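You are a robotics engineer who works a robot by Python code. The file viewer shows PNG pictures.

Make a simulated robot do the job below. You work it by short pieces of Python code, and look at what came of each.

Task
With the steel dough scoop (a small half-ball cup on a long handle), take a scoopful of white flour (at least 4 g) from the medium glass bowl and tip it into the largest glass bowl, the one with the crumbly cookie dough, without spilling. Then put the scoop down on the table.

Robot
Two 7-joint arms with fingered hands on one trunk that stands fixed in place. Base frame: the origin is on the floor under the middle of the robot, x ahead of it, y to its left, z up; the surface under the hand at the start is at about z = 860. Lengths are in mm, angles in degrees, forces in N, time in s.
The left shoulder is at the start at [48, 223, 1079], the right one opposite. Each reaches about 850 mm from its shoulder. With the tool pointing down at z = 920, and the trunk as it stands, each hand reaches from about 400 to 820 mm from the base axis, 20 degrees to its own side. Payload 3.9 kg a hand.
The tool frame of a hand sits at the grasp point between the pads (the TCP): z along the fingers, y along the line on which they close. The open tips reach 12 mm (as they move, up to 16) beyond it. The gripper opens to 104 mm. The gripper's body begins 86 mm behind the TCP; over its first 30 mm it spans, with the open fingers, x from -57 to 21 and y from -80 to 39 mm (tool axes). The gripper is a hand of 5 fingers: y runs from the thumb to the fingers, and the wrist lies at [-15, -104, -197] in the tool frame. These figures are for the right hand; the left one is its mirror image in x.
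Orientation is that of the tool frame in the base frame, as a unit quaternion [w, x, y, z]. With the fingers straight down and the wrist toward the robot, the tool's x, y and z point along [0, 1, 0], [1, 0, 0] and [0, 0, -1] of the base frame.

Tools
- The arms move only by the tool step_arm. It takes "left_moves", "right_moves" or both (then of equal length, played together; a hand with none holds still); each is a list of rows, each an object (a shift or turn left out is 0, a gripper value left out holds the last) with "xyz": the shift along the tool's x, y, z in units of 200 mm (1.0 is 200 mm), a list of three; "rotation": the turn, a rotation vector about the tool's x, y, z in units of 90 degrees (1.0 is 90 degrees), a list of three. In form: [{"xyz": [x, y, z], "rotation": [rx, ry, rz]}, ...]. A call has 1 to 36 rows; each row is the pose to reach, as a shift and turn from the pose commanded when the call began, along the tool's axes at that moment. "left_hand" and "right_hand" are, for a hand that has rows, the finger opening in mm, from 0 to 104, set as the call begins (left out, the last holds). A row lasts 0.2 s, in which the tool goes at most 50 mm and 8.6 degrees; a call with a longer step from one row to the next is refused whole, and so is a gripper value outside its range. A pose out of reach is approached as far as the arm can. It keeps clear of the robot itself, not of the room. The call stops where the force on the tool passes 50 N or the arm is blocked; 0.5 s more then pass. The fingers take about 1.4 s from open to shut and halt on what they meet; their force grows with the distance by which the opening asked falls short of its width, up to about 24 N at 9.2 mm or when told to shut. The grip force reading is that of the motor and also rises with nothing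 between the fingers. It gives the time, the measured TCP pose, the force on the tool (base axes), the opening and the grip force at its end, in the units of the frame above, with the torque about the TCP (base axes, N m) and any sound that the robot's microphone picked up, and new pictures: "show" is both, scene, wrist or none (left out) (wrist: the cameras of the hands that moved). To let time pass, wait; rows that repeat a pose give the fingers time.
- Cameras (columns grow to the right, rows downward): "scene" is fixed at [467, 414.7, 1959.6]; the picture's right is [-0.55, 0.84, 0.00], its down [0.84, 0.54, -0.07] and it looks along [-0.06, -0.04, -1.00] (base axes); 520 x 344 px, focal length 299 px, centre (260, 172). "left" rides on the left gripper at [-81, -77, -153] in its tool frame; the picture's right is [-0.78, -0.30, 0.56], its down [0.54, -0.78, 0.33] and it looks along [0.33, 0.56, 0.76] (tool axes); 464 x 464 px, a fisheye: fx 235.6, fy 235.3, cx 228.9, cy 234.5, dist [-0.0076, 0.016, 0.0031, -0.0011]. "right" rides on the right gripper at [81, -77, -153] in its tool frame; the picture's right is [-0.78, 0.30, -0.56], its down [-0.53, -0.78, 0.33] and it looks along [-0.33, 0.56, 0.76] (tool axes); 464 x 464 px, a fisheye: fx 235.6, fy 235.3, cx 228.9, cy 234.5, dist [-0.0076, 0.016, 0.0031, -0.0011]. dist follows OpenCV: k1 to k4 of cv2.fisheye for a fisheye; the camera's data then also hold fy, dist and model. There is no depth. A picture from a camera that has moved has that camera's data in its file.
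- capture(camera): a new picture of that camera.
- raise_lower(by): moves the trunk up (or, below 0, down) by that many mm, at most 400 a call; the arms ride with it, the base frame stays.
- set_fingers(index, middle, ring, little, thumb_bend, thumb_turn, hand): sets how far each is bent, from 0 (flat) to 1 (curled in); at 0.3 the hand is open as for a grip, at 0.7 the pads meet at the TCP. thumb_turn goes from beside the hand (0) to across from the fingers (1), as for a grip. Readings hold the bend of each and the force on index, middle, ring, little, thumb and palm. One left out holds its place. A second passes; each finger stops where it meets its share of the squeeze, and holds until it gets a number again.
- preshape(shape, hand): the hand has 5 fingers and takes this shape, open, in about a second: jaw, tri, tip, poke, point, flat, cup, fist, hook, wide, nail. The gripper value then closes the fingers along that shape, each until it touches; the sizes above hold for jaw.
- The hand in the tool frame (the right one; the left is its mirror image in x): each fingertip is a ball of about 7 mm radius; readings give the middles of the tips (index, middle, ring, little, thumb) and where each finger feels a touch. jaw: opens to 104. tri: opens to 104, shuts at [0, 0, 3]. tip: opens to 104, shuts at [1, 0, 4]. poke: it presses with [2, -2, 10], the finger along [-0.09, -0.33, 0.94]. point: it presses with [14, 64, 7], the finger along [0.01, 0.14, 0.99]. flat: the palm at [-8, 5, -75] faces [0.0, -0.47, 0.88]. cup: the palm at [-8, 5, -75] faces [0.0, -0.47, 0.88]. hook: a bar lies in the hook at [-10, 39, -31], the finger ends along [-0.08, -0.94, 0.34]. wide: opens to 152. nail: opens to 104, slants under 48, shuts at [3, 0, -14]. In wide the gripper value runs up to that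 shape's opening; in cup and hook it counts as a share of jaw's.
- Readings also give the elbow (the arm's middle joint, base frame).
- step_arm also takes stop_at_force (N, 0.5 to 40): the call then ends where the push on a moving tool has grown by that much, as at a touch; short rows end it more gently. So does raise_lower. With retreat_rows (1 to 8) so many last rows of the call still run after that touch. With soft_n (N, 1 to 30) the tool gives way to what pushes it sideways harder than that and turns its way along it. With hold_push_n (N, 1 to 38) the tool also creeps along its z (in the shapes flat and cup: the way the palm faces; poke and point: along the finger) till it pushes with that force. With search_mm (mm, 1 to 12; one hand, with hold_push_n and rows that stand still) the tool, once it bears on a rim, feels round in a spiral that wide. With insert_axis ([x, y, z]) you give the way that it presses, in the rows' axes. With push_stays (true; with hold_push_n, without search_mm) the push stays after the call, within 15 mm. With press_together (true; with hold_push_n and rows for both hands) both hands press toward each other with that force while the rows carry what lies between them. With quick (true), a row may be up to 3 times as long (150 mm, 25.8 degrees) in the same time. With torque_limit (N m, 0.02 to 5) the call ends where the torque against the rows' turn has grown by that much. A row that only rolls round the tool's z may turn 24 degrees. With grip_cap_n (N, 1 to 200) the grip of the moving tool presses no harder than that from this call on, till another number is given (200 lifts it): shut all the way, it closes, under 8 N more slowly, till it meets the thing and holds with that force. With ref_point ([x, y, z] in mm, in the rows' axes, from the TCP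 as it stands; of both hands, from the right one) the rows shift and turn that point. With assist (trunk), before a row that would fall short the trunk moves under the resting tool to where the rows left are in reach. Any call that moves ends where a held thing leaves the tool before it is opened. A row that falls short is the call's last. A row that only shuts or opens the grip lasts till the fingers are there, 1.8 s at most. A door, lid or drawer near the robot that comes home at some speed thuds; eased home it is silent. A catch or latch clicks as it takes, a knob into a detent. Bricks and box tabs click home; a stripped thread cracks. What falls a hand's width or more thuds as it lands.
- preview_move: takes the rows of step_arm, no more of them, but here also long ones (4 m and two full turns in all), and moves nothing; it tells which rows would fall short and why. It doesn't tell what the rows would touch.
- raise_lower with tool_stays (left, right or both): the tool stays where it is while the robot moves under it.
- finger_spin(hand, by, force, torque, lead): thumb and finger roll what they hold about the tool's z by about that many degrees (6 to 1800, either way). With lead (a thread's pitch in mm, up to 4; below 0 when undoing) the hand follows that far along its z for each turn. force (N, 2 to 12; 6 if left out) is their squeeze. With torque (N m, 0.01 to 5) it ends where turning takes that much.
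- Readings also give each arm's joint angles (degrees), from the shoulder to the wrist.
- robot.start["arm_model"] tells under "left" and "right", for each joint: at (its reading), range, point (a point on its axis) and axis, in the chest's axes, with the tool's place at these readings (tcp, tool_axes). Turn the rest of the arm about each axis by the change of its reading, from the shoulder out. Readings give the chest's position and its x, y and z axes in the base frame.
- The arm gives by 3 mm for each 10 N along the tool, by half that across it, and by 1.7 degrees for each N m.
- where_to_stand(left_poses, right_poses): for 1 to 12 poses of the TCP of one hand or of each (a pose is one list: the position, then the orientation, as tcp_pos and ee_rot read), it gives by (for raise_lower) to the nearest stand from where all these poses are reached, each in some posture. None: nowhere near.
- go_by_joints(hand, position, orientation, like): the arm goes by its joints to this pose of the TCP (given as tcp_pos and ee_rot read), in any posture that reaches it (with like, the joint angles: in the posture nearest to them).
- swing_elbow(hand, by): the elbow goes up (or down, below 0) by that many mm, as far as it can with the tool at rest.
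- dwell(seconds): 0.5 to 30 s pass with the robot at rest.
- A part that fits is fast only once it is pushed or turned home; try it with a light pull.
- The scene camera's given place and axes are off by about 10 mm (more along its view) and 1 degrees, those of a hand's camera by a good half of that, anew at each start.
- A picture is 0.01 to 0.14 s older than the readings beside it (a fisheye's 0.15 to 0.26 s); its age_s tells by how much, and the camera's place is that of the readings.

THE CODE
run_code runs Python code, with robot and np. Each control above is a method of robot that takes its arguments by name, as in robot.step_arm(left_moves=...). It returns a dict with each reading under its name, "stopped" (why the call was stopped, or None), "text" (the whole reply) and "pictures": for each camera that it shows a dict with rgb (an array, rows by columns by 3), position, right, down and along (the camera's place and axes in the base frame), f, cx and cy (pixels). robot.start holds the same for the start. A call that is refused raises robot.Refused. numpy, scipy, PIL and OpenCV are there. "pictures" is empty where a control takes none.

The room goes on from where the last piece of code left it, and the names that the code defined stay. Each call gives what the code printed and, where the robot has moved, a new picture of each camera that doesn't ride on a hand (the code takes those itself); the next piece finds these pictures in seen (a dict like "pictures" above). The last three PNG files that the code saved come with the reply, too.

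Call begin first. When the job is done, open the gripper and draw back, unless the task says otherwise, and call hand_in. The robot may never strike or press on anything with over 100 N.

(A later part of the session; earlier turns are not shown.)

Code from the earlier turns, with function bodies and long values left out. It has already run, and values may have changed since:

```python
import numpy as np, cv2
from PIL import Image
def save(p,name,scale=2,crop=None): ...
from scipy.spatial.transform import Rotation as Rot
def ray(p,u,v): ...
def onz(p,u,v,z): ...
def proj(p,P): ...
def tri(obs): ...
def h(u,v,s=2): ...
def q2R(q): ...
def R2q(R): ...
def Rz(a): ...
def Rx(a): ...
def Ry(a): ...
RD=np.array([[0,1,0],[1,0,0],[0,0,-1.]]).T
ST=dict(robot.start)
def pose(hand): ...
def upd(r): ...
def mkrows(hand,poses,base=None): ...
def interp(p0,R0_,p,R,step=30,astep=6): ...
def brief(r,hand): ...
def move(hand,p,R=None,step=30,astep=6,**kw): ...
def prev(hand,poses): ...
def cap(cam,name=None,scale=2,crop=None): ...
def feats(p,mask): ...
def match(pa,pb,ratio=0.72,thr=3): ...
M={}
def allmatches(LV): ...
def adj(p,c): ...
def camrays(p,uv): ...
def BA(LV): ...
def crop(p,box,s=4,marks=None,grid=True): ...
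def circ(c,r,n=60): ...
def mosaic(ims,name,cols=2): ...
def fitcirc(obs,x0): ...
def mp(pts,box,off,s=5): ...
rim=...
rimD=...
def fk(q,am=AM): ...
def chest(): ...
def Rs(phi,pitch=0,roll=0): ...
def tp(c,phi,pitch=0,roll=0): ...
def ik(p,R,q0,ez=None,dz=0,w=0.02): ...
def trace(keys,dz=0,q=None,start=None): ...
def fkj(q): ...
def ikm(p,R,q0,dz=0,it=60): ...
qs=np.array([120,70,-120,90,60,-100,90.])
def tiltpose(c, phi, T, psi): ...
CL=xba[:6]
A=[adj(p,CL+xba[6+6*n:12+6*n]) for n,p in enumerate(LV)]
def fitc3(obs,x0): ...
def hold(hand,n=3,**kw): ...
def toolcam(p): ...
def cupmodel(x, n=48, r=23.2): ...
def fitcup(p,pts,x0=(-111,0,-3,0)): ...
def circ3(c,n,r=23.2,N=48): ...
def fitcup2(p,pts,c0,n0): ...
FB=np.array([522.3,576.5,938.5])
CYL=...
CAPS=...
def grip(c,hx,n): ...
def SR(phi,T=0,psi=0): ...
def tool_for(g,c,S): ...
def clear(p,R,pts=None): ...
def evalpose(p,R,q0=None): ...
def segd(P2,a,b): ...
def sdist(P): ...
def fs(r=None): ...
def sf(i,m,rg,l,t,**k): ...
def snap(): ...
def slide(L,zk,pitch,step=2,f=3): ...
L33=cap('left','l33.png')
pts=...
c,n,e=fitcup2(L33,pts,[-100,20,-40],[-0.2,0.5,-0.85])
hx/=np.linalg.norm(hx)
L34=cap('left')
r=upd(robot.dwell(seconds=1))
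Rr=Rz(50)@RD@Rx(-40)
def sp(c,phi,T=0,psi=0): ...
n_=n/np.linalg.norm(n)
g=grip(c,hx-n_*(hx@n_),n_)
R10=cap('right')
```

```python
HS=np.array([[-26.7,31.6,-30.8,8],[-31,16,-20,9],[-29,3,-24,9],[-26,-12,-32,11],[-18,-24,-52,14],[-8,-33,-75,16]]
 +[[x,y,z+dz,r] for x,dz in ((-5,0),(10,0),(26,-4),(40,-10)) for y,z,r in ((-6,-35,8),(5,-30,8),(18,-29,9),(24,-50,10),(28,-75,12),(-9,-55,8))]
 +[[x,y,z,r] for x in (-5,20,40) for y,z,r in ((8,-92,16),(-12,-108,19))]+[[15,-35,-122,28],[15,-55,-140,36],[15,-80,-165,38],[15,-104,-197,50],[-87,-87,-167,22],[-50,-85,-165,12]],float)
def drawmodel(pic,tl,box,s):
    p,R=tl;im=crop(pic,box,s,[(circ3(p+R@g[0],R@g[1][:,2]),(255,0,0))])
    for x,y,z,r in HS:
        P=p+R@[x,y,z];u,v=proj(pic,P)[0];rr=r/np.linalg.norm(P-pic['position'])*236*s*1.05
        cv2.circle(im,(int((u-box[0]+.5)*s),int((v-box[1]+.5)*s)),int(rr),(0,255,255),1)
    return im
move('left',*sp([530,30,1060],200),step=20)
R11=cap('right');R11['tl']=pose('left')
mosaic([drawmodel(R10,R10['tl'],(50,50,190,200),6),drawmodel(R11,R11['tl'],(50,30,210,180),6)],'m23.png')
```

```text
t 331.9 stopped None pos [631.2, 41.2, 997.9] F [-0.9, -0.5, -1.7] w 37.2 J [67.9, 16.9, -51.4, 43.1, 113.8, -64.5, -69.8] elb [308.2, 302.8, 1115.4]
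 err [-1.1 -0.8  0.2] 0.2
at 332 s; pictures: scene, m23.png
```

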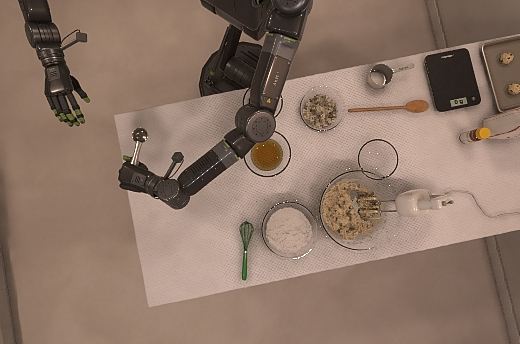

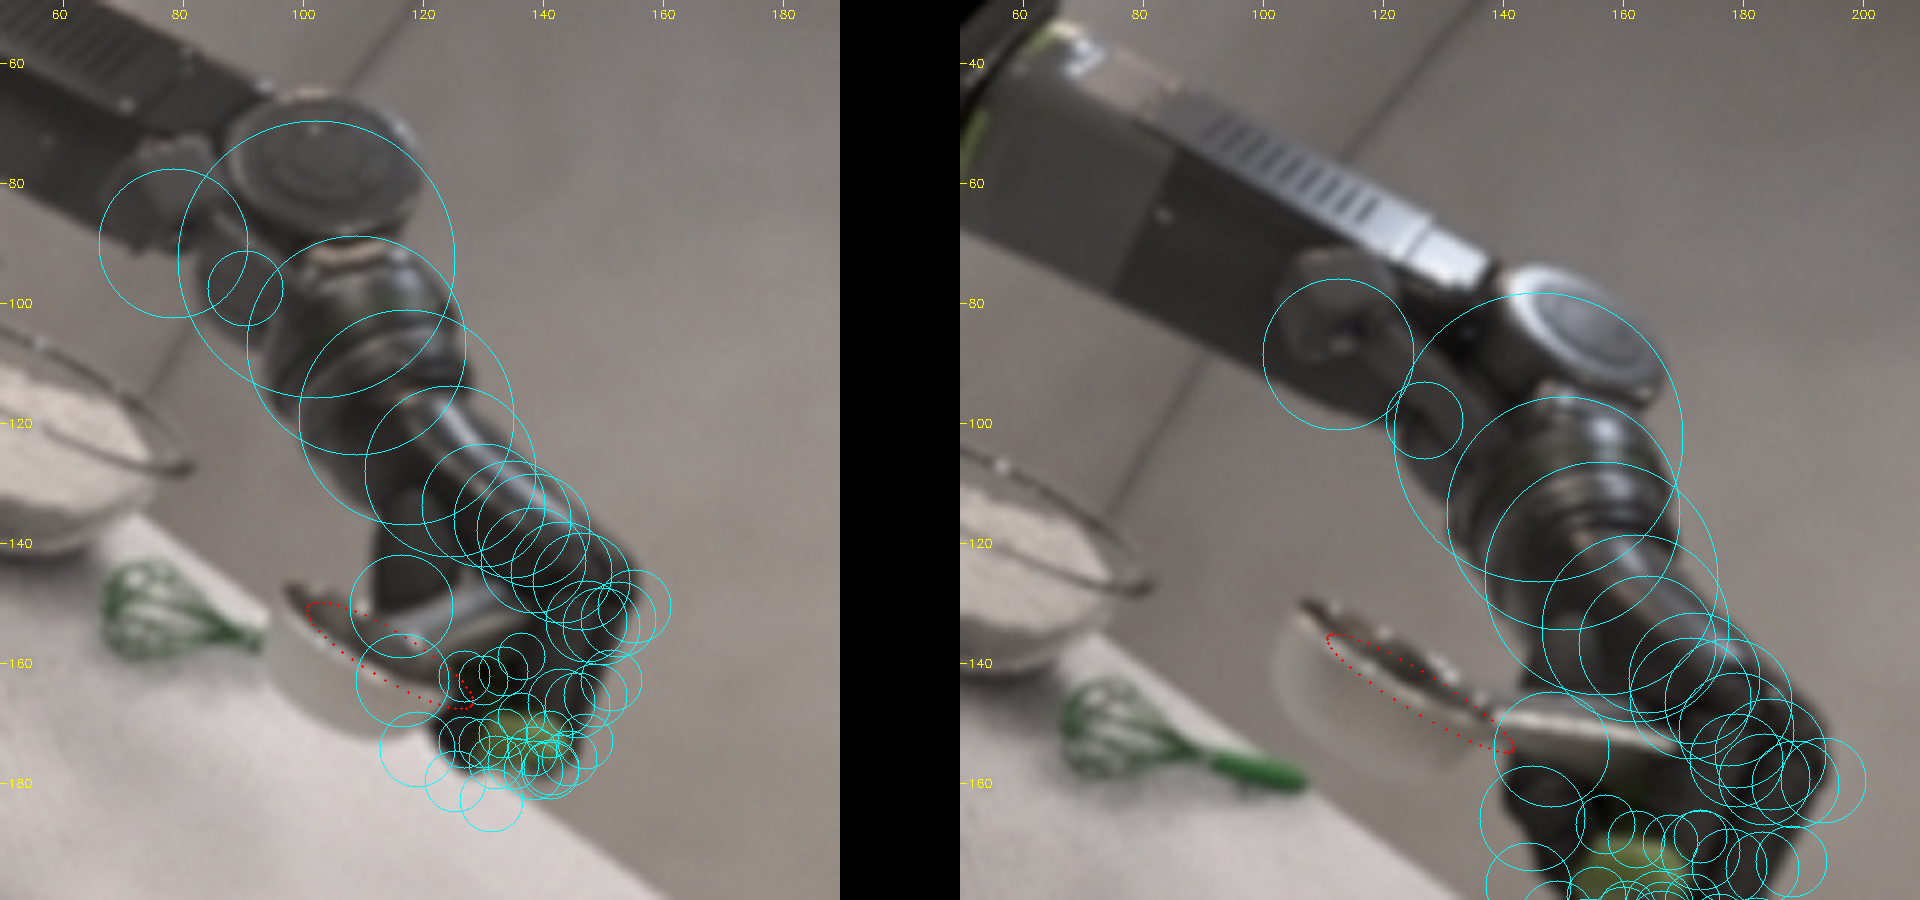

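```python
FP=[]
for (i,j),m in M.items():
    if (i,j)==(1,3) or j>6: continue
    for a,b,X in m:
        X,e=tri([(A[i],*a),(A[j],*b)])
        if np.hypot(X[0]-525,X[1]-575)<76 and np.abs(e).max()<.6 and 890<X[2]<940: FP.append(X)
FP=np.array(FP);Bm=np.c_[np.ones(len(FP)),FP[:,0]-522,FP[:,1]-576];co=np.linalg.lstsq(Bm,FP[:,2],rcond=None)[0];print(co,np.std(Bm@co-FP[:,2]))
rim2=[(A[k],[q for n_,q in enumerate(pp) if not (k==2 and n_==8)]) for k,(_,pp) in zip((1,2,3,4),rim)];print(fitcirc(rim2,[520,570,950,85])[0])
print(fitcirc([(A[k],pp) for k,(_,pp) in zip((1,2,3,0),rimD)],[330,720,980,120])[0])
def surf(x,y): return co[0]+co[1]*(x-522)+co[2]*(y-576)
def sdist(P):
    P=np.atleast_2d(P);d=P[:,2]-862
    for n,(c,r,z) in enumerate(CYL):
        rr=np.linalg.norm(P[:,:2]-c,axis=1)
        if n<2:
            P2=np.stack([rr,P[:,2]],1)
            d=np.minimum(d,segd(P2,np.array([r-5,z-5]),np.array([r-23,z-45]))-5)
            zt=surf(P[:,0],P[:,1]) if n==0 else 922
            a=rr-(r-18);b=P[:,2]-zt
        else: a=rr-r;b=P[:,2]-z
        d=np.minimum(d,np.where((a>0)&(b>0),np.hypot(a,b),np.maximum(a,b)))
    for a,b,r in CAPS: d=np.minimum(d,segd(P,a,b)-r)
    return d
HS=np.vstack([HS,[55,2,-64,11],[35,4,-62,13]])
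def mintilt(c,phi,cl=5):
    for T in range(0,80):
        if clear(*sp(c,phi,T))>=cl: return T
for phi in (-20,-10,0,10,20):
    uu=Rz(phi)@[1,0,0];print('phi',phi)
    for s in (0,20,40):
        row=[]
        for dzs in (-18,-8,0,12,30):
            cc=np.array([FB[0],FB[1]+5,0])+s*uu;cc[2]=surf(cc[0],cc[1])+dzs
            T=mintilt(cc,phi);e=evalpose(*sp(cc,phi,T),qs);row.append(f'z{cc[2]:.0f} T{T} m{e[0]:.0f}')
        print('  s',s,row)
```

```text
[913.221   0.24    0.123] 3.015847584448719
[521.675 577.521 937.907  93.82 ]
[340.921 729.581 965.352 130.282]
phi -20
  s 0 ['z896 T60 m22', 'z906 T56 m23', 'z914 T53 m23', 'z926 T48 m25', 'z944 T39 m27']
  s 20 ['z900 T49 m26', 'z910 T46 m27', 'z918 T44 m27', 'z930 T40 m28', 'z948 T33 m30']
  s 40 ['z903 T44 m28', 'z913 T37 m30', 'z921 T35 m31', 'z933 T32 m31', 'z951 T25 m34']
phi -10
  s 0 ['z896 T60 m17', 'z906 T56 m17', 'z914 T52 m18', 'z926 T46 m18', 'z944 T37 m20']
  s 20 ['z900 T47 m21', 'z910 T44 m21', 'z918 T42 m21', 'z930 T38 m21', 'z948 T30 m23']
  s 40 ['z905 T41 m23', 'z915 T35 m24', 'z923 T33 m25', 'z935 T30 m25', 'z953 T23 m26']
phi 0
  s 0 ['z896 T59 m13', 'z906 T55 m13', 'z914 T52 m13', 'z926 T45 m14', 'z944 T35 m15']
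  s 20 ['z901 T44 m17', 'z911 T40 m17', 'z919 T38 m17', 'z931 T33 m18', 'z949 T26 m18']
  s 40 ['z906 T39 m19', 'z916 T32 m20', 'z924 T29 m21', 'z936 T25 m21', 'z954 T18 m22']
phi 10
  s 0 ['z896 T58 m11', 'z906 T55 m10', 'z914 T51 m10', 'z926 T45 m11', 'z944 T34 m11']
  s 20 ['z901 T44 m14', 'z911 T39 m14', 'z919 T36 m14', 'z931 T30 m15', 'z949 T21 m15']
  s 40 ['z906 T37 m16', 'z916 T31 m17', 'z924 T27 m17', 'z936 T22 m18', 'z954 T15 m18']
phi 20
  s 0 ['z896 T58 m7', 'z906 T54 m7', 'z914 T51 m7', 'z926 T45 m8', 'z944 T34 m9']
  s 20 ['z901 T43 m11', 'z911 T39 m11', 'z919 T35 m11', 'z931 T30 m12', 'z949 T21 m12']
  s 40 ['z907 T36 m14', 'z917 T30 m14', 'z925 T27 m14', 'z937 T22 m14', 'z955 T14 m15']
at 332 s; pictures: none, as the robot has not moved
```

```python
def drawobs(pic,box,s):
    im=crop(pic,box,s,[(circ([*c,z],r),(255,0,0)) for c,r,z in CYL])
    for a,b,r in CAPS:
        for t in np.linspace(0,1,4):
            P=a+t*(b-a);u,v=proj(pic,P)[0];rr=r/np.linalg.norm(P-pic['position'])*pic['f']*s*1.05
            cv2.circle(im,(int((u-box[0]+.5)*s),int((v-box[1]+.5)*s)),int(rr),(0,255,255),1)
    return im
mosaic([drawobs(A[0],(60,300,464,464),2.2),drawobs(A[1],(80,250,400,464),2.6),drawobs(A[2],(100,250,440,464),2.6),drawobs(A[4],(130,150,400,464),2)],'m24.png')
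def cpath(keys,ds=6,da=3):
    out=[]
    for k0,k1 in zip(keys[:-1],keys[1:]):
        k0=np.array(k0,float);k1=np.array(k1,float)
        n=int(max(1,np.ceil(np.linalg.norm(k1[:3]-k0[:3])/ds),np.ceil(np.abs(k1[3:]-k0[3:]).max()/da)))
        out+=[k0+(k1-k0)*i/n for i in range(1,n+1)]
    return out
def kp(k): return sp(k[:3],*k[3:])
def check(keys,q=None):
    q=qs if q is None else q
    for k0,k1 in zip(keys[:-1],keys[1:]):
        ev=[]
        for k in cpath([k0,k1],15,8):
            e=evalpose(*kp(k),q);q=e[2];ev.append((e[0],e[1],sdist(k[:3])[0]-23))
        ev=np.array(ev);print(np.round(k1),'margin %.0f clear %.0f cupclear %.0f'%tuple(ev.min(0)),np.round(q))
def sk(s,z,T,phi=5): return [FB[0]+s*np.cos(np.radians(phi)),FB[1]+4+s*np.sin(np.radians(phi)),z,phi,T,0]
SCOOP=[sk(0,1030,0),sk(0,990,35),sk(0,945,60),sk(4,910,58),sk(17,901,51),sk(28,901,45),sk(37,905,41),sk(41,914,34),sk(42,925,29),sk(41,940,23),sk(38,958,16),sk(32,990,8),sk(20,1030,0)]
check(SCOOP)
POUR=[sk(20,1030,0),[440,645,1032,-5,0,0],[368,695,1032,-15,0,10],[368,695,1005,-25,25,15],[368,695,982,-40,50,20],[368,695,975,-55,80,25],[368,695,980,-70,105,30],[368,695,990,-80,130,30]]
check(POUR)
```

```text
[522. 580. 990.   5.  35.   0.] margin 10 clear 32 cupclear 53 [ 104.   59. -131.   85.   49. -105.   96.]
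[522. 580. 945.   5.  60.   0.] margin 9 clear 33 cupclear 8 [  98.   46. -132.   64.   57. -106.   70.]
[526. 581. 910.   5.  58.   0.] margin 10 clear 15 cupclear -28 [  92.   45. -129.   61.   56. -104.   73.]
[539. 582. 901.   5.  51.   0.] margin 13 clear 14 cupclear -40 [  89.   46. -126.   61.   53. -101.   80.]
[550. 583. 901.   5.  45.   0.] margin 16 clear 12 cupclear -43 [  87.   47. -124.   62.   51.  -99.   86.]
[559. 584. 905.   5.  41.   0.] margin 17 clear 9 cupclear -41 [  87.   47. -123.   62.   50.  -98.   89.]
[563. 584. 914.   5.  34.   0.] margin 18 clear 8 cupclear -33 [  87.   50. -122.   66.   48.  -97.   97.]
[564. 584. 925.   5.  29.   0.] margin 19 clear 10 cupclear -22 [  87.   52. -121.   70.   46.  -96.  102.]
[563. 584. 940.   5.  23.   0.] margin 19 clear 9 cupclear -15 [  88.   55. -121.   74.   43.  -96.  108.]
[560. 584. 958.   5.  16.   0.] margin 19 clear 10 cupclear 2 [  88.   58. -120.   79.   40.  -96.  115.]
[554. 583. 990.   5.   8.   0.] margin 19 clear 11 cupclear 23 [  90.   61. -120.   85.   36.  -96.  122.]
[ 542.  582. 1030.    5.    0.    0.] margin 17 clear 19 cupclear 59 [  94.   66. -120.   93.   33.  -98.  128.]
[ 440  645 1032   -5    0    0] margin 18 clear 15 cupclear 41 [ 67.  93. -93. 106.  16. -81. 118.]
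[ 368  695 1032  -15    0   10] margin 38 clear 9 cupclear 43 [ 56. 107. -93. 103.   7. -54. 123.]
[ 368  695 1005  -25   25   15] margin 39 clear 5 cupclear 45 [ 54. 107. -82.  98.  26. -51.  80.]
[368 695 982 -40  50  20] margin 41 clear 6 cupclear 33 [ 60. 100. -77.  88.  38. -56.  34.]
[368 695 975 -55  80  25] margin 42 clear 19 cupclear 30 [ 62.  86. -68.  78.  33. -73.  -4.]
[368 695 980 -70 105  30] margin 36 clear 53 cupclear 31 [ 85.  76. -95.  72.  27. -79. -22.]
[368 695 990 -80 130  30] margin 30 clear 62 cupclear 33 [ 81.  70. -99.  75.  10. -85. -30.]
at 332 s; pictures: m24.png
```

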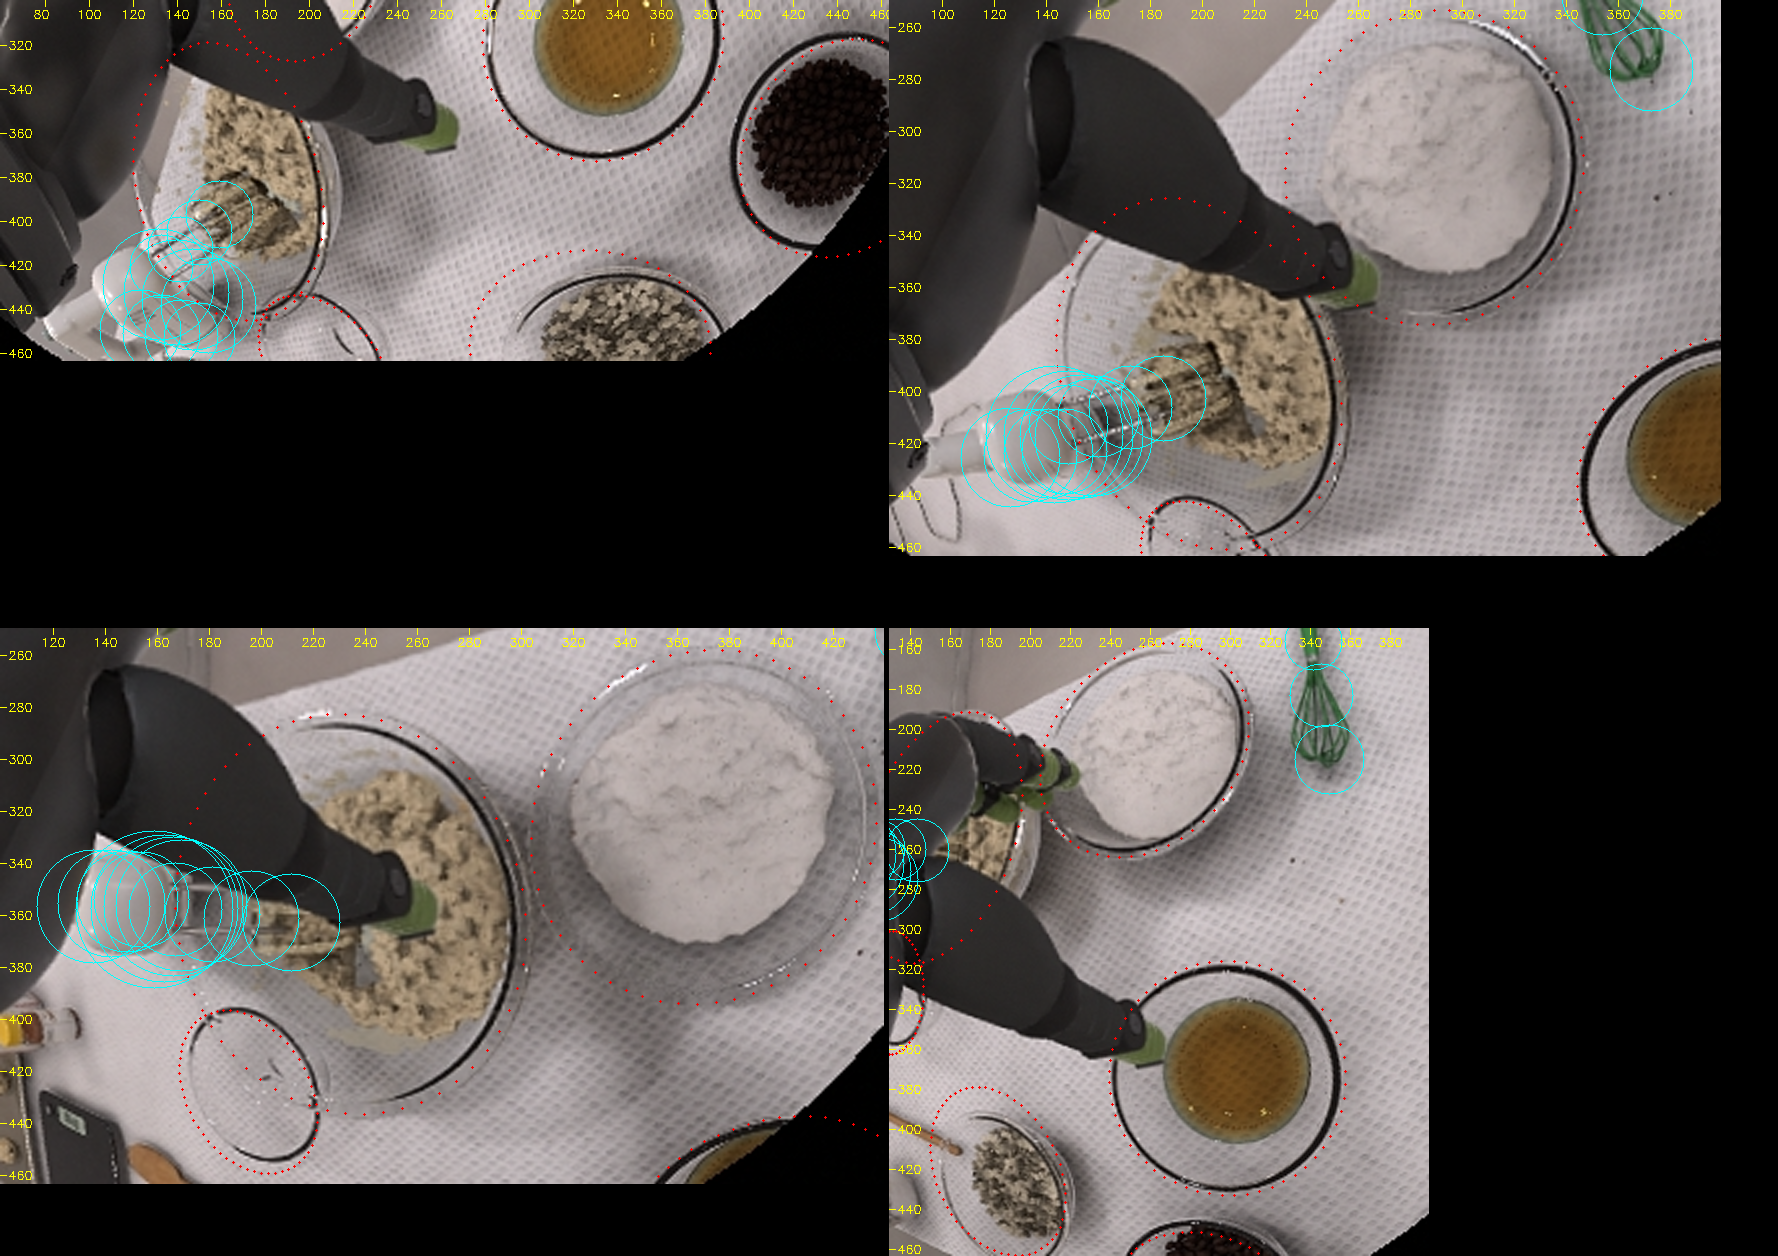

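```python
PX,PY=372,692
POUR=[sk(20,1040,0),[445,640,1042,3,0,0],[PX,PY,1042,0,0,10],[PX,PY,1018,-5,25,15],[PX,PY,992,-25,50,20],[PX,PY,978,-50,80,25],[PX,PY,980,-70,105,30],[PX,PY,990,-80,130,30]]
check(POUR)
GO=[[530,30,1060,-160,0,0],[520,120,1090,-110,0,0],[560,350,1090,-50,0,0],[540,520,1070,-10,0,0],sk(20,1040,0)]
check(GO,np.array(ST['left_joint angles']))
prev('left',[kp(k) for k in GO[1:]+POUR[1:]]);
```

```text
[ 445  640 1042    3    0    0] margin 17 clear 24 cupclear 51 [  82.   88. -105.  106.   21.  -93.  120.]
[ 372  692 1042    0    0   10] margin 24 clear 29 cupclear 52 [ 56. 103. -86. 109.  18. -77. 123.]
[ 372  692 1018   -5   25   15] margin 36 clear 29 cupclear 57 [ 34. 104. -60. 104.  35. -77.  92.]
[372 692 992 -25  50  20] margin 41 clear 21 cupclear 42 [ 22. 101. -44.  91.  43. -70.  49.]
[372 692 978 -50  80  25] margin 35 clear 25 cupclear 33 [ 38.  82. -37.  77.  28. -80.  -5.]
[372 692 980 -70 105  30] margin 35 clear 54 cupclear 34 [ 77.  75. -85.  71.  24. -80. -24.]
[372 692 990 -80 130  30] margin 30 clear 62 cupclear 38 [  81.   69. -100.   74.   10.  -85.  -30.]
[ 520  120 1090 -110    0    0] margin 40 clear 120 cupclear 179 [ 54.  57. -56. 104.  52. -32.  26.]
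[ 560  350 1090  -50    0    0] margin 27 clear 112 cupclear 175 [ 35.  71. -40. 116.  11. -73.  82.]
[ 540  520 1070  -10    0    0] margin 17 clear 79 cupclear 109 [ 75.  75. -90. 107.  19. -98. 112.]
[ 542.  582. 1040.    5.    0.    0.] margin 17 clear 40 cupclear 98 [  96.   67. -120.   93.   33.  -98.  127.]
every row is in reach
left fingertips at the last pose, as now bent (base frame): [[434.0, 684.0, 1077.0], [447.0, 681.0, 1083.0], [458.0, 676.0, 1094.0], [466.0, 674.0, 1101.0], [435.0, 721.0, 1040.0]]
at 332 s; pictures: scene
```

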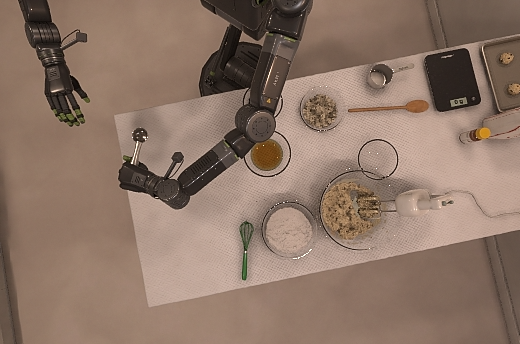

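```python
CMD=[pose('left')];RES=[]
CUR=[np.array(GO[0],float)]
def cupnow():
    p,R=pose('left');S=R@g[1];return p+R@g[0],np.degrees(np.arccos(S[2,2]))
def run(keys,ds=20,da=5,**kw):
    ks=cpath([CUR[0]]+list(keys),ds,da)
    while ks:
        ch,ks=ks[:36],ks[36:]
        ps=[kp(k) for k in ch]
        r=upd(robot.step_arm(left_moves=mkrows('left',ps,CMD[0]),**kw))
        if r['stopped']:
            CMD[0]=pose('left');print('STOPPED',r['stopped']);break
        CMD[0]=ps[-1];CUR[0]=ch[-1]
    brief(r,'left');c,T=cupnow();res=pose('left')[0]-CMD[0][0];RES.append(res)
    print('  cup',np.round(c,1),'tilt %.1f'%T,'res',np.round(res,1),'ang %.1f'%np.linalg.norm(Rot.from_matrix(pose('left')[1].T@CMD[0][1]).as_rotvec(degrees=True)),'ff',r['left_finger forces'])
    return r
run(GO[1:3],25,6);run(GO[3:],20,5)
L36=cap('left','l36.png')
```

```text
t 336.8 stopped None pos [516.0, 438.5, 1027.9] F [-0.3, 1.1, -0.7] w 37.2 J [36.9, 70.2, -41.8, 116.3, 10.3, -73.7, 82.3] elb [95.5, 526.5, 1138.1]
  cup [ 561.4  346.3 1090.6] tilt 0.4 res [ 2.2 -3.5  0.2] ang 0.5 ff [1.5, 8.2, 10.4, 19.4, 0.0, 29.6]
t 339.8 stopped None pos [441.0, 595.1, 977.8] F [0.4, -0.2, -0.8] w 37.2 J [37.8, 61.4, -40.8, 93.8, 2.7, -108.2, 100.6] elb [125.8, 504.5, 1100.9]
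  cup [ 543.   580.9 1040.2] tilt 0.2 res [ 0.7 -2.1  0.1] ang 0.4 ff [1.6, 8.2, 10.4, 19.3, 0.0, 29.4]
at 340 s; pictures: scene, l36.png
```

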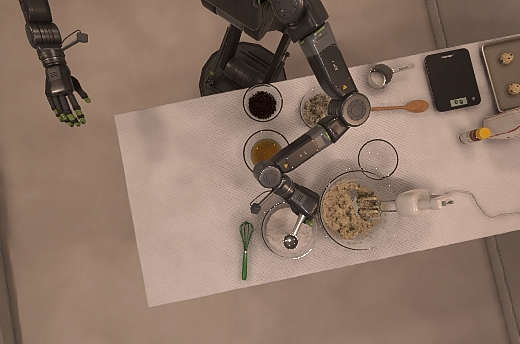

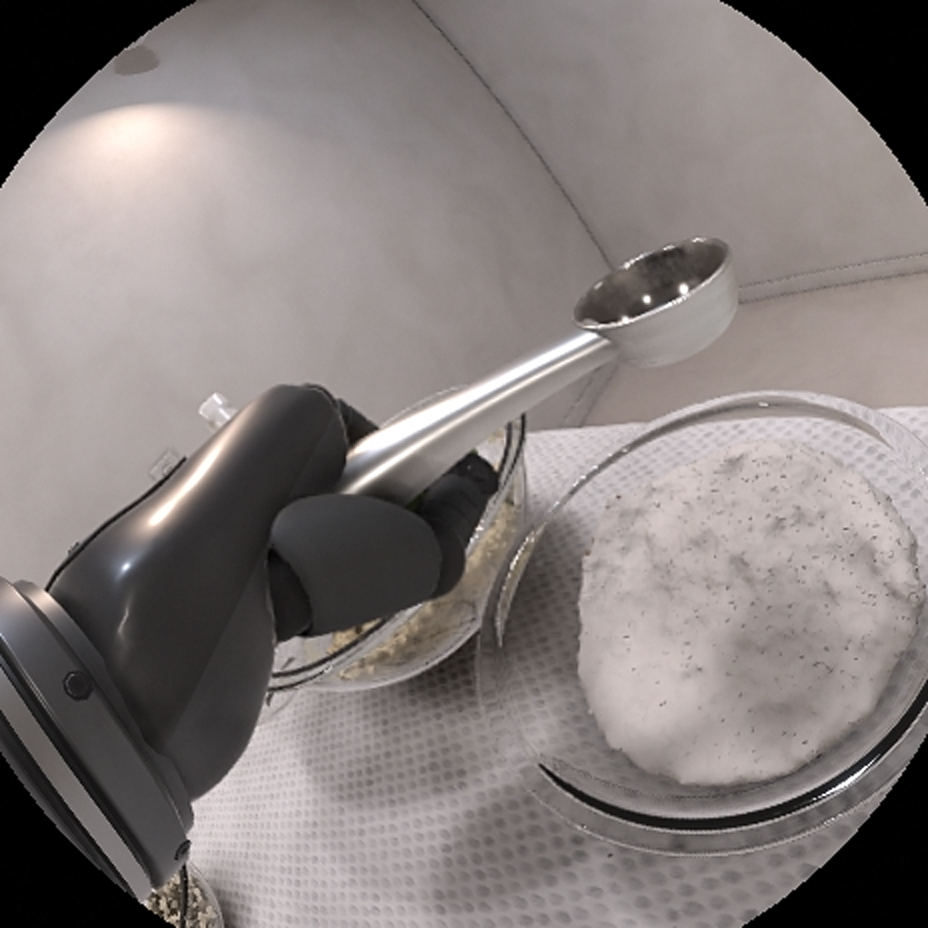

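```python
CMD[0]=(CMD[0][0]+[1,-2,0],CMD[0][1])
ims=[]
run(POUR[1:3],12,4,stop_at_force=5);ims.append(drawobs(adj(cap('left'),CL),(0,0,464,464),1.7))
run(POUR[3:5],12,4,stop_at_force=5);ims.append(drawobs(adj(cap('left'),CL),(0,0,464,464),1.7))
run(POUR[5:6],12,4,stop_at_force=5);ims.append(drawobs(adj(cap('left'),CL),(0,0,464,464),1.7))
run(POUR[6:],12,4,stop_at_force=5);ims.append(drawobs(adj(cap('left'),CL),(0,0,464,464),1.7))
mosaic(ims,'m25.png')
```

```text
t 349.2 stopped None pos [269.8, 718.1, 980.2] F [0.3, -0.7, -0.7] w 37.2 J [11.6, 107.9, -52.9, 109.5, 23.3, -72.9, 135.2] elb [9.3, 539.3, 1313.9]
  cup [ 369.9  694.5 1042.7] tilt 0.1 res [-2.   2.4  0.5] ang 0.2 ff [1.5, 8.2, 10.4, 19.2, 0.0, 29.1]
t 353.0 stopped None pos [274.9, 758.2, 1018.5] F [-0.4, -0.5, -1.8] w 37.2 J [-1.6, 110.7, -31.5, 92.0, 50.4, -62.2, 58.4] elb [33.6, 532.3, 1334.0]
  cup [372.6 692.5 993.4] tilt 49.7 res [0.6 0.9 0.6] ang 0.4 ff [1.6, 8.0, 10.2, 19.2, 0.1, 29.0]
t 356.9 stopped None pos [330.8, 784.0, 1048.6] F [-0.4, -0.2, -1.1] w 37.2 J [-32.3, 115.4, -4.8, 77.5, 57.9, -59.5, 18.7] elb [105.9, 521.4, 1331.2]
  cup [372.7 694.3 980.2] tilt 79.8 res [0.1 2.3 1.8] ang 0.3 ff [1.7, 8.0, 10.2, 19.2, 0.1, 29.2]
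t 362.1 stopped None pos [426.7, 738.1, 1088.2] F [0.4, -0.1, -0.8] w 37.2 J [-60.1, 134.5, 2.7, 75.4, 45.9, -69.8, -0.4] elb [224.9, 459.1, 1322.6]
  cup [372.4 693.3 990.6] tilt 130.0 res [0.3 1.  0.8] ang 0.2 ff [1.6, 7.8, 10.0, 19.0, 0.0, 29.3]
at 362 s; pictures: scene, m25.png
```

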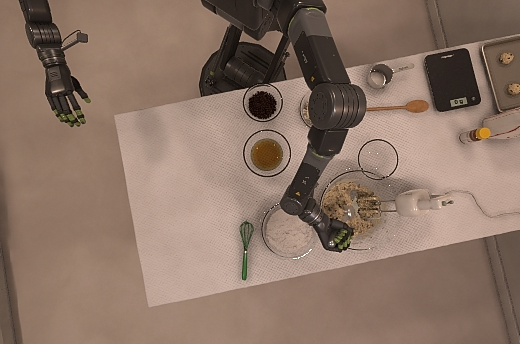

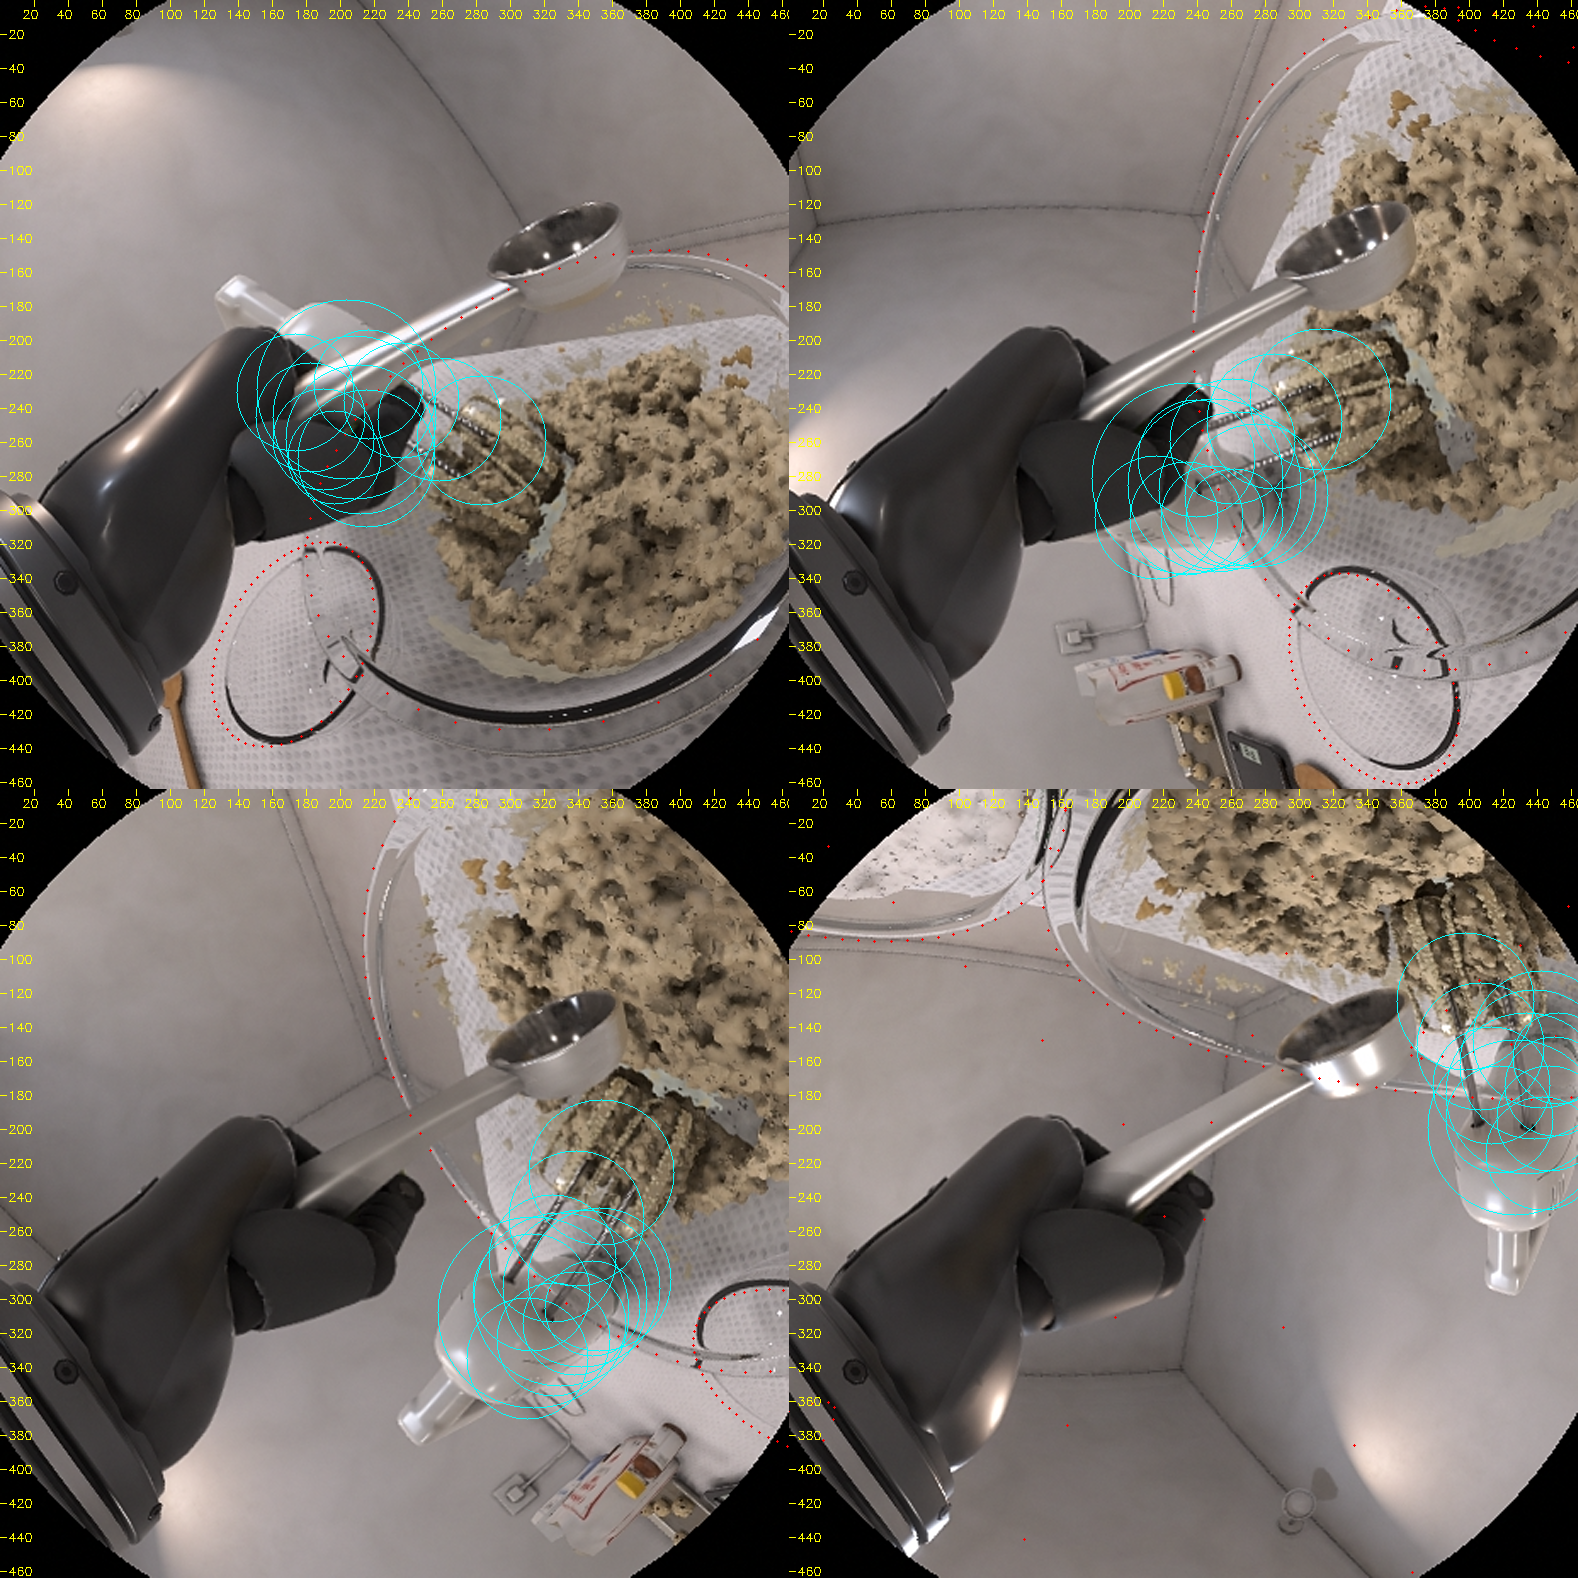

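```python
run(POUR[::-1][1:],12,4)
prev('left',[kp(k) for k in SCOOP[1:]+POUR]);
L37=cap('left');a37=adj(L37,CL)
Image.fromarray(drawobs(a37,(180,100,464,464),3.5)).save('m26.png')
```

```text
t 374.9 stopped None pos [439.3, 599.4, 977.7] F [0.0, 0.4, -2.3] w 37.2 J [39.5, 63.5, -44.7, 94.3, 5.0, -107.2, 102.8] elb [124.4, 507.6, 1115.0]
  cup [ 541.3  583.9 1039.7] tilt 0.2 res [-1.   2.2 -0. ] ang 0.3 ff [1.5, 8.0, 9.9, 18.7, 0.0, 27.3]
every row is in reach
left fingertips at the last pose, as now bent (base frame): [[433.0, 684.0, 1076.0], [446.0, 681.0, 1083.0], [457.0, 676.0, 1093.0], [465.0, 674.0, 1101.0], [434.0, 721.0, 1039.0]]
at 375 s; pictures: scene, m26.png
```

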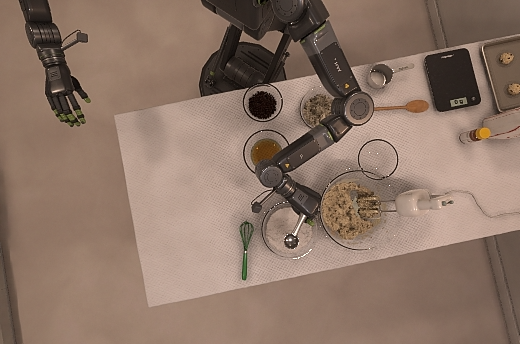

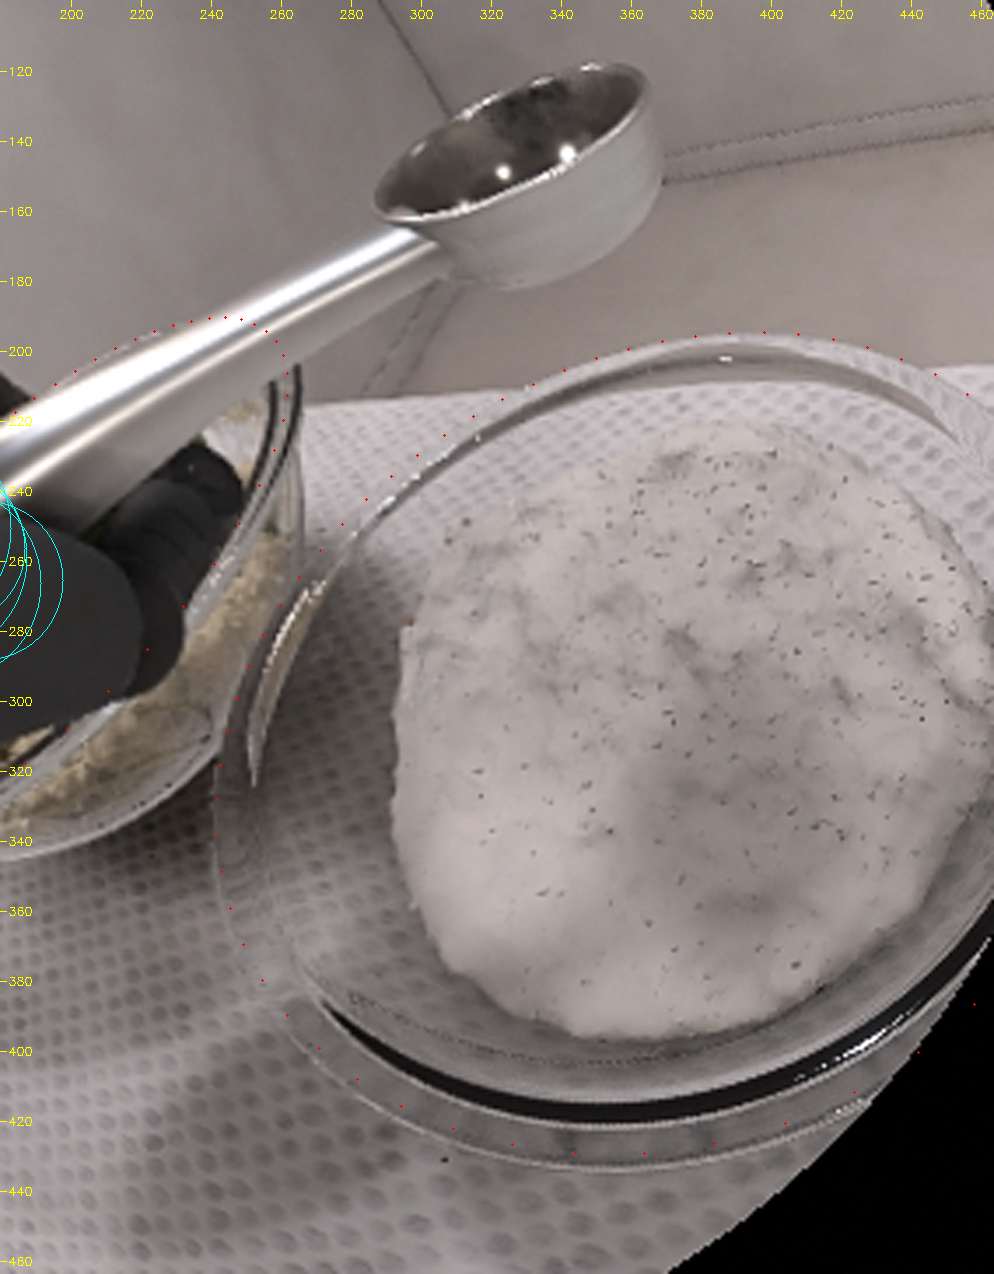

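```python
CMD[0]=(CMD[0][0]+[-0.7,1.7,0],CMD[0][1])
r=upd(robot.dwell(seconds=10));F0=r['left_mean force'];print(F0)
run([sk(5,1010,25),sk(0,985,42),sk(0,948,60)],10,4)
L38=cap('left','l38.png')
```

```text
[0.03, 0.06, -1.16]
t 388.8 stopped None pos [417.6, 594.7, 1005.9] F [0.2, -0.1, -1.3] w 37.2 J [87.7, 51.0, -109.5, 65.4, 40.1, -114.6, 63.4] elb [230.1, 465.9, 1206.0]
  cup [523.6 580.7 950.6] tilt 59.8 res [ 1.  -0.4  2.2] ang 0.4 ff [1.3, 7.8, 9.9, 18.6, 0.0, 27.1]
at 389 s; pictures: scene, l38.png
```

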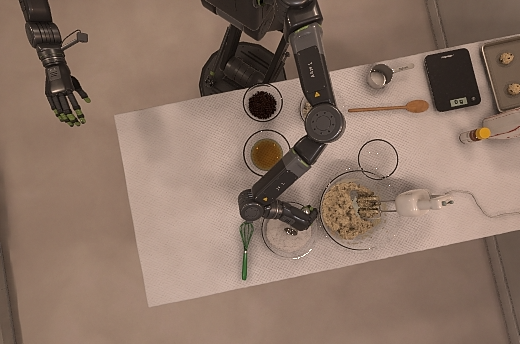

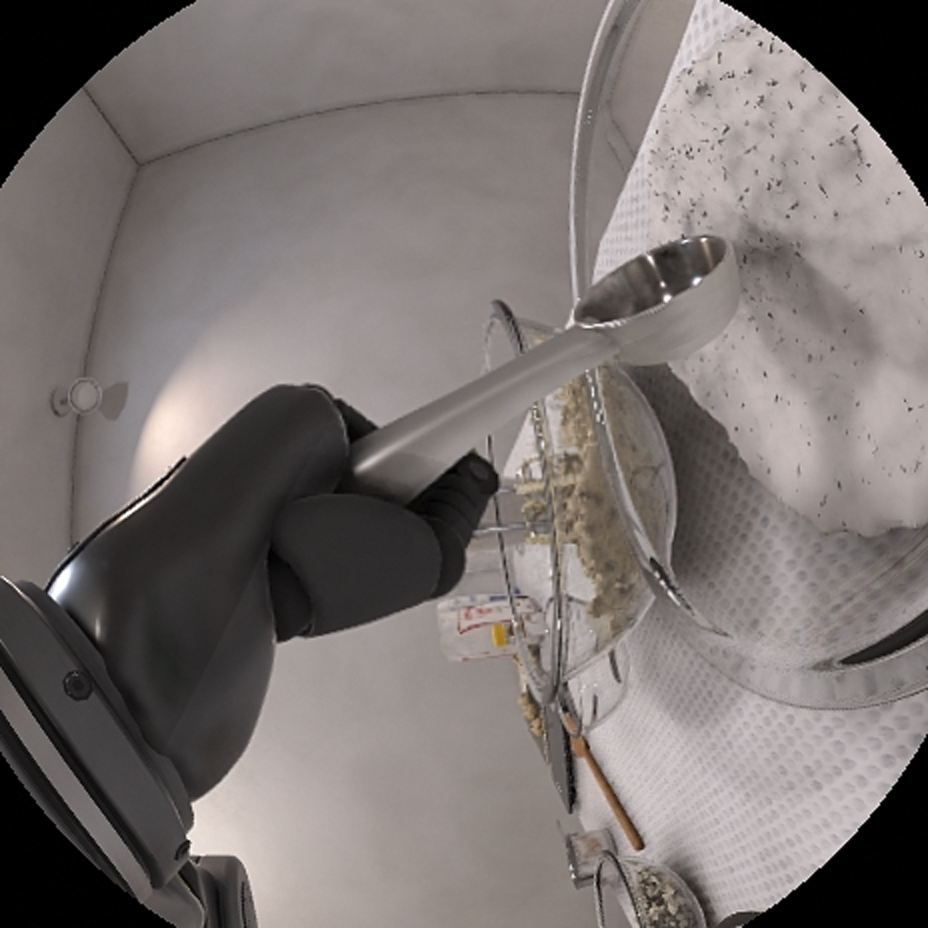

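```python
ims=[]
def snap2():
    c=cap('left');ims.append(crop(c,(150,20,464,400),1.9,grid=False));return c
r=run([sk(2,925,59)],3,2,stop_at_force=4);snap2()
if not r['stopped']: r=run([sk(4,910,58)],3,2,stop_at_force=4);snap2()
if not r['stopped']: r=run([sk(17,901,51)],3,2,stop_at_force=4);snap2()
mosaic(ims,'m27.png',3)
```

```text
t 390.9 stopped None pos [418.4, 593.6, 981.8] F [-0.3, -0.3, -1.2] w 37.2 J [84.5, 49.9, -108.7, 63.5, 40.3, -112.8, 65.6] elb [237.1, 459.1, 1196.6]
  cup [524.9 579.2 927.6] tilt 59.2 res [ 0.8 -1.6  3. ] ang 0.2 ff [1.4, 7.7, 9.9, 18.6, 0.1, 27.1]
t 393.3 stopped None pos [418.8, 596.1, 963.4] F [0.0, -0.2, 0.4] w 37.2 J [83.0, 48.8, -110.0, 61.6, 41.5, -110.4, 68.0] elb [242.8, 457.8, 1189.7]
  cup [526.3 581.7 911.2] tilt 58.1 res [0.1 0.8 1.4] ang 0.1 ff [1.3, 7.6, 9.9, 18.6, 0.0, 27.3]
t 395.8 stopped None pos [425.5, 595.2, 940.9] F [-0.8, 0.6, 0.6] w 37.2 J [80.5, 49.1, -107.9, 61.8, 40.6, -107.3, 75.3] elb [237.1, 457.7, 1180.6]
  cup [538.4 581.4 901.7] tilt 51.3 res [-0.6 -0.7  1.2] ang 0.3 ff [1.4, 8.0, 10.0, 18.5, 0.0, 27.2]
at 397 s; pictures: scene, m27.png
```

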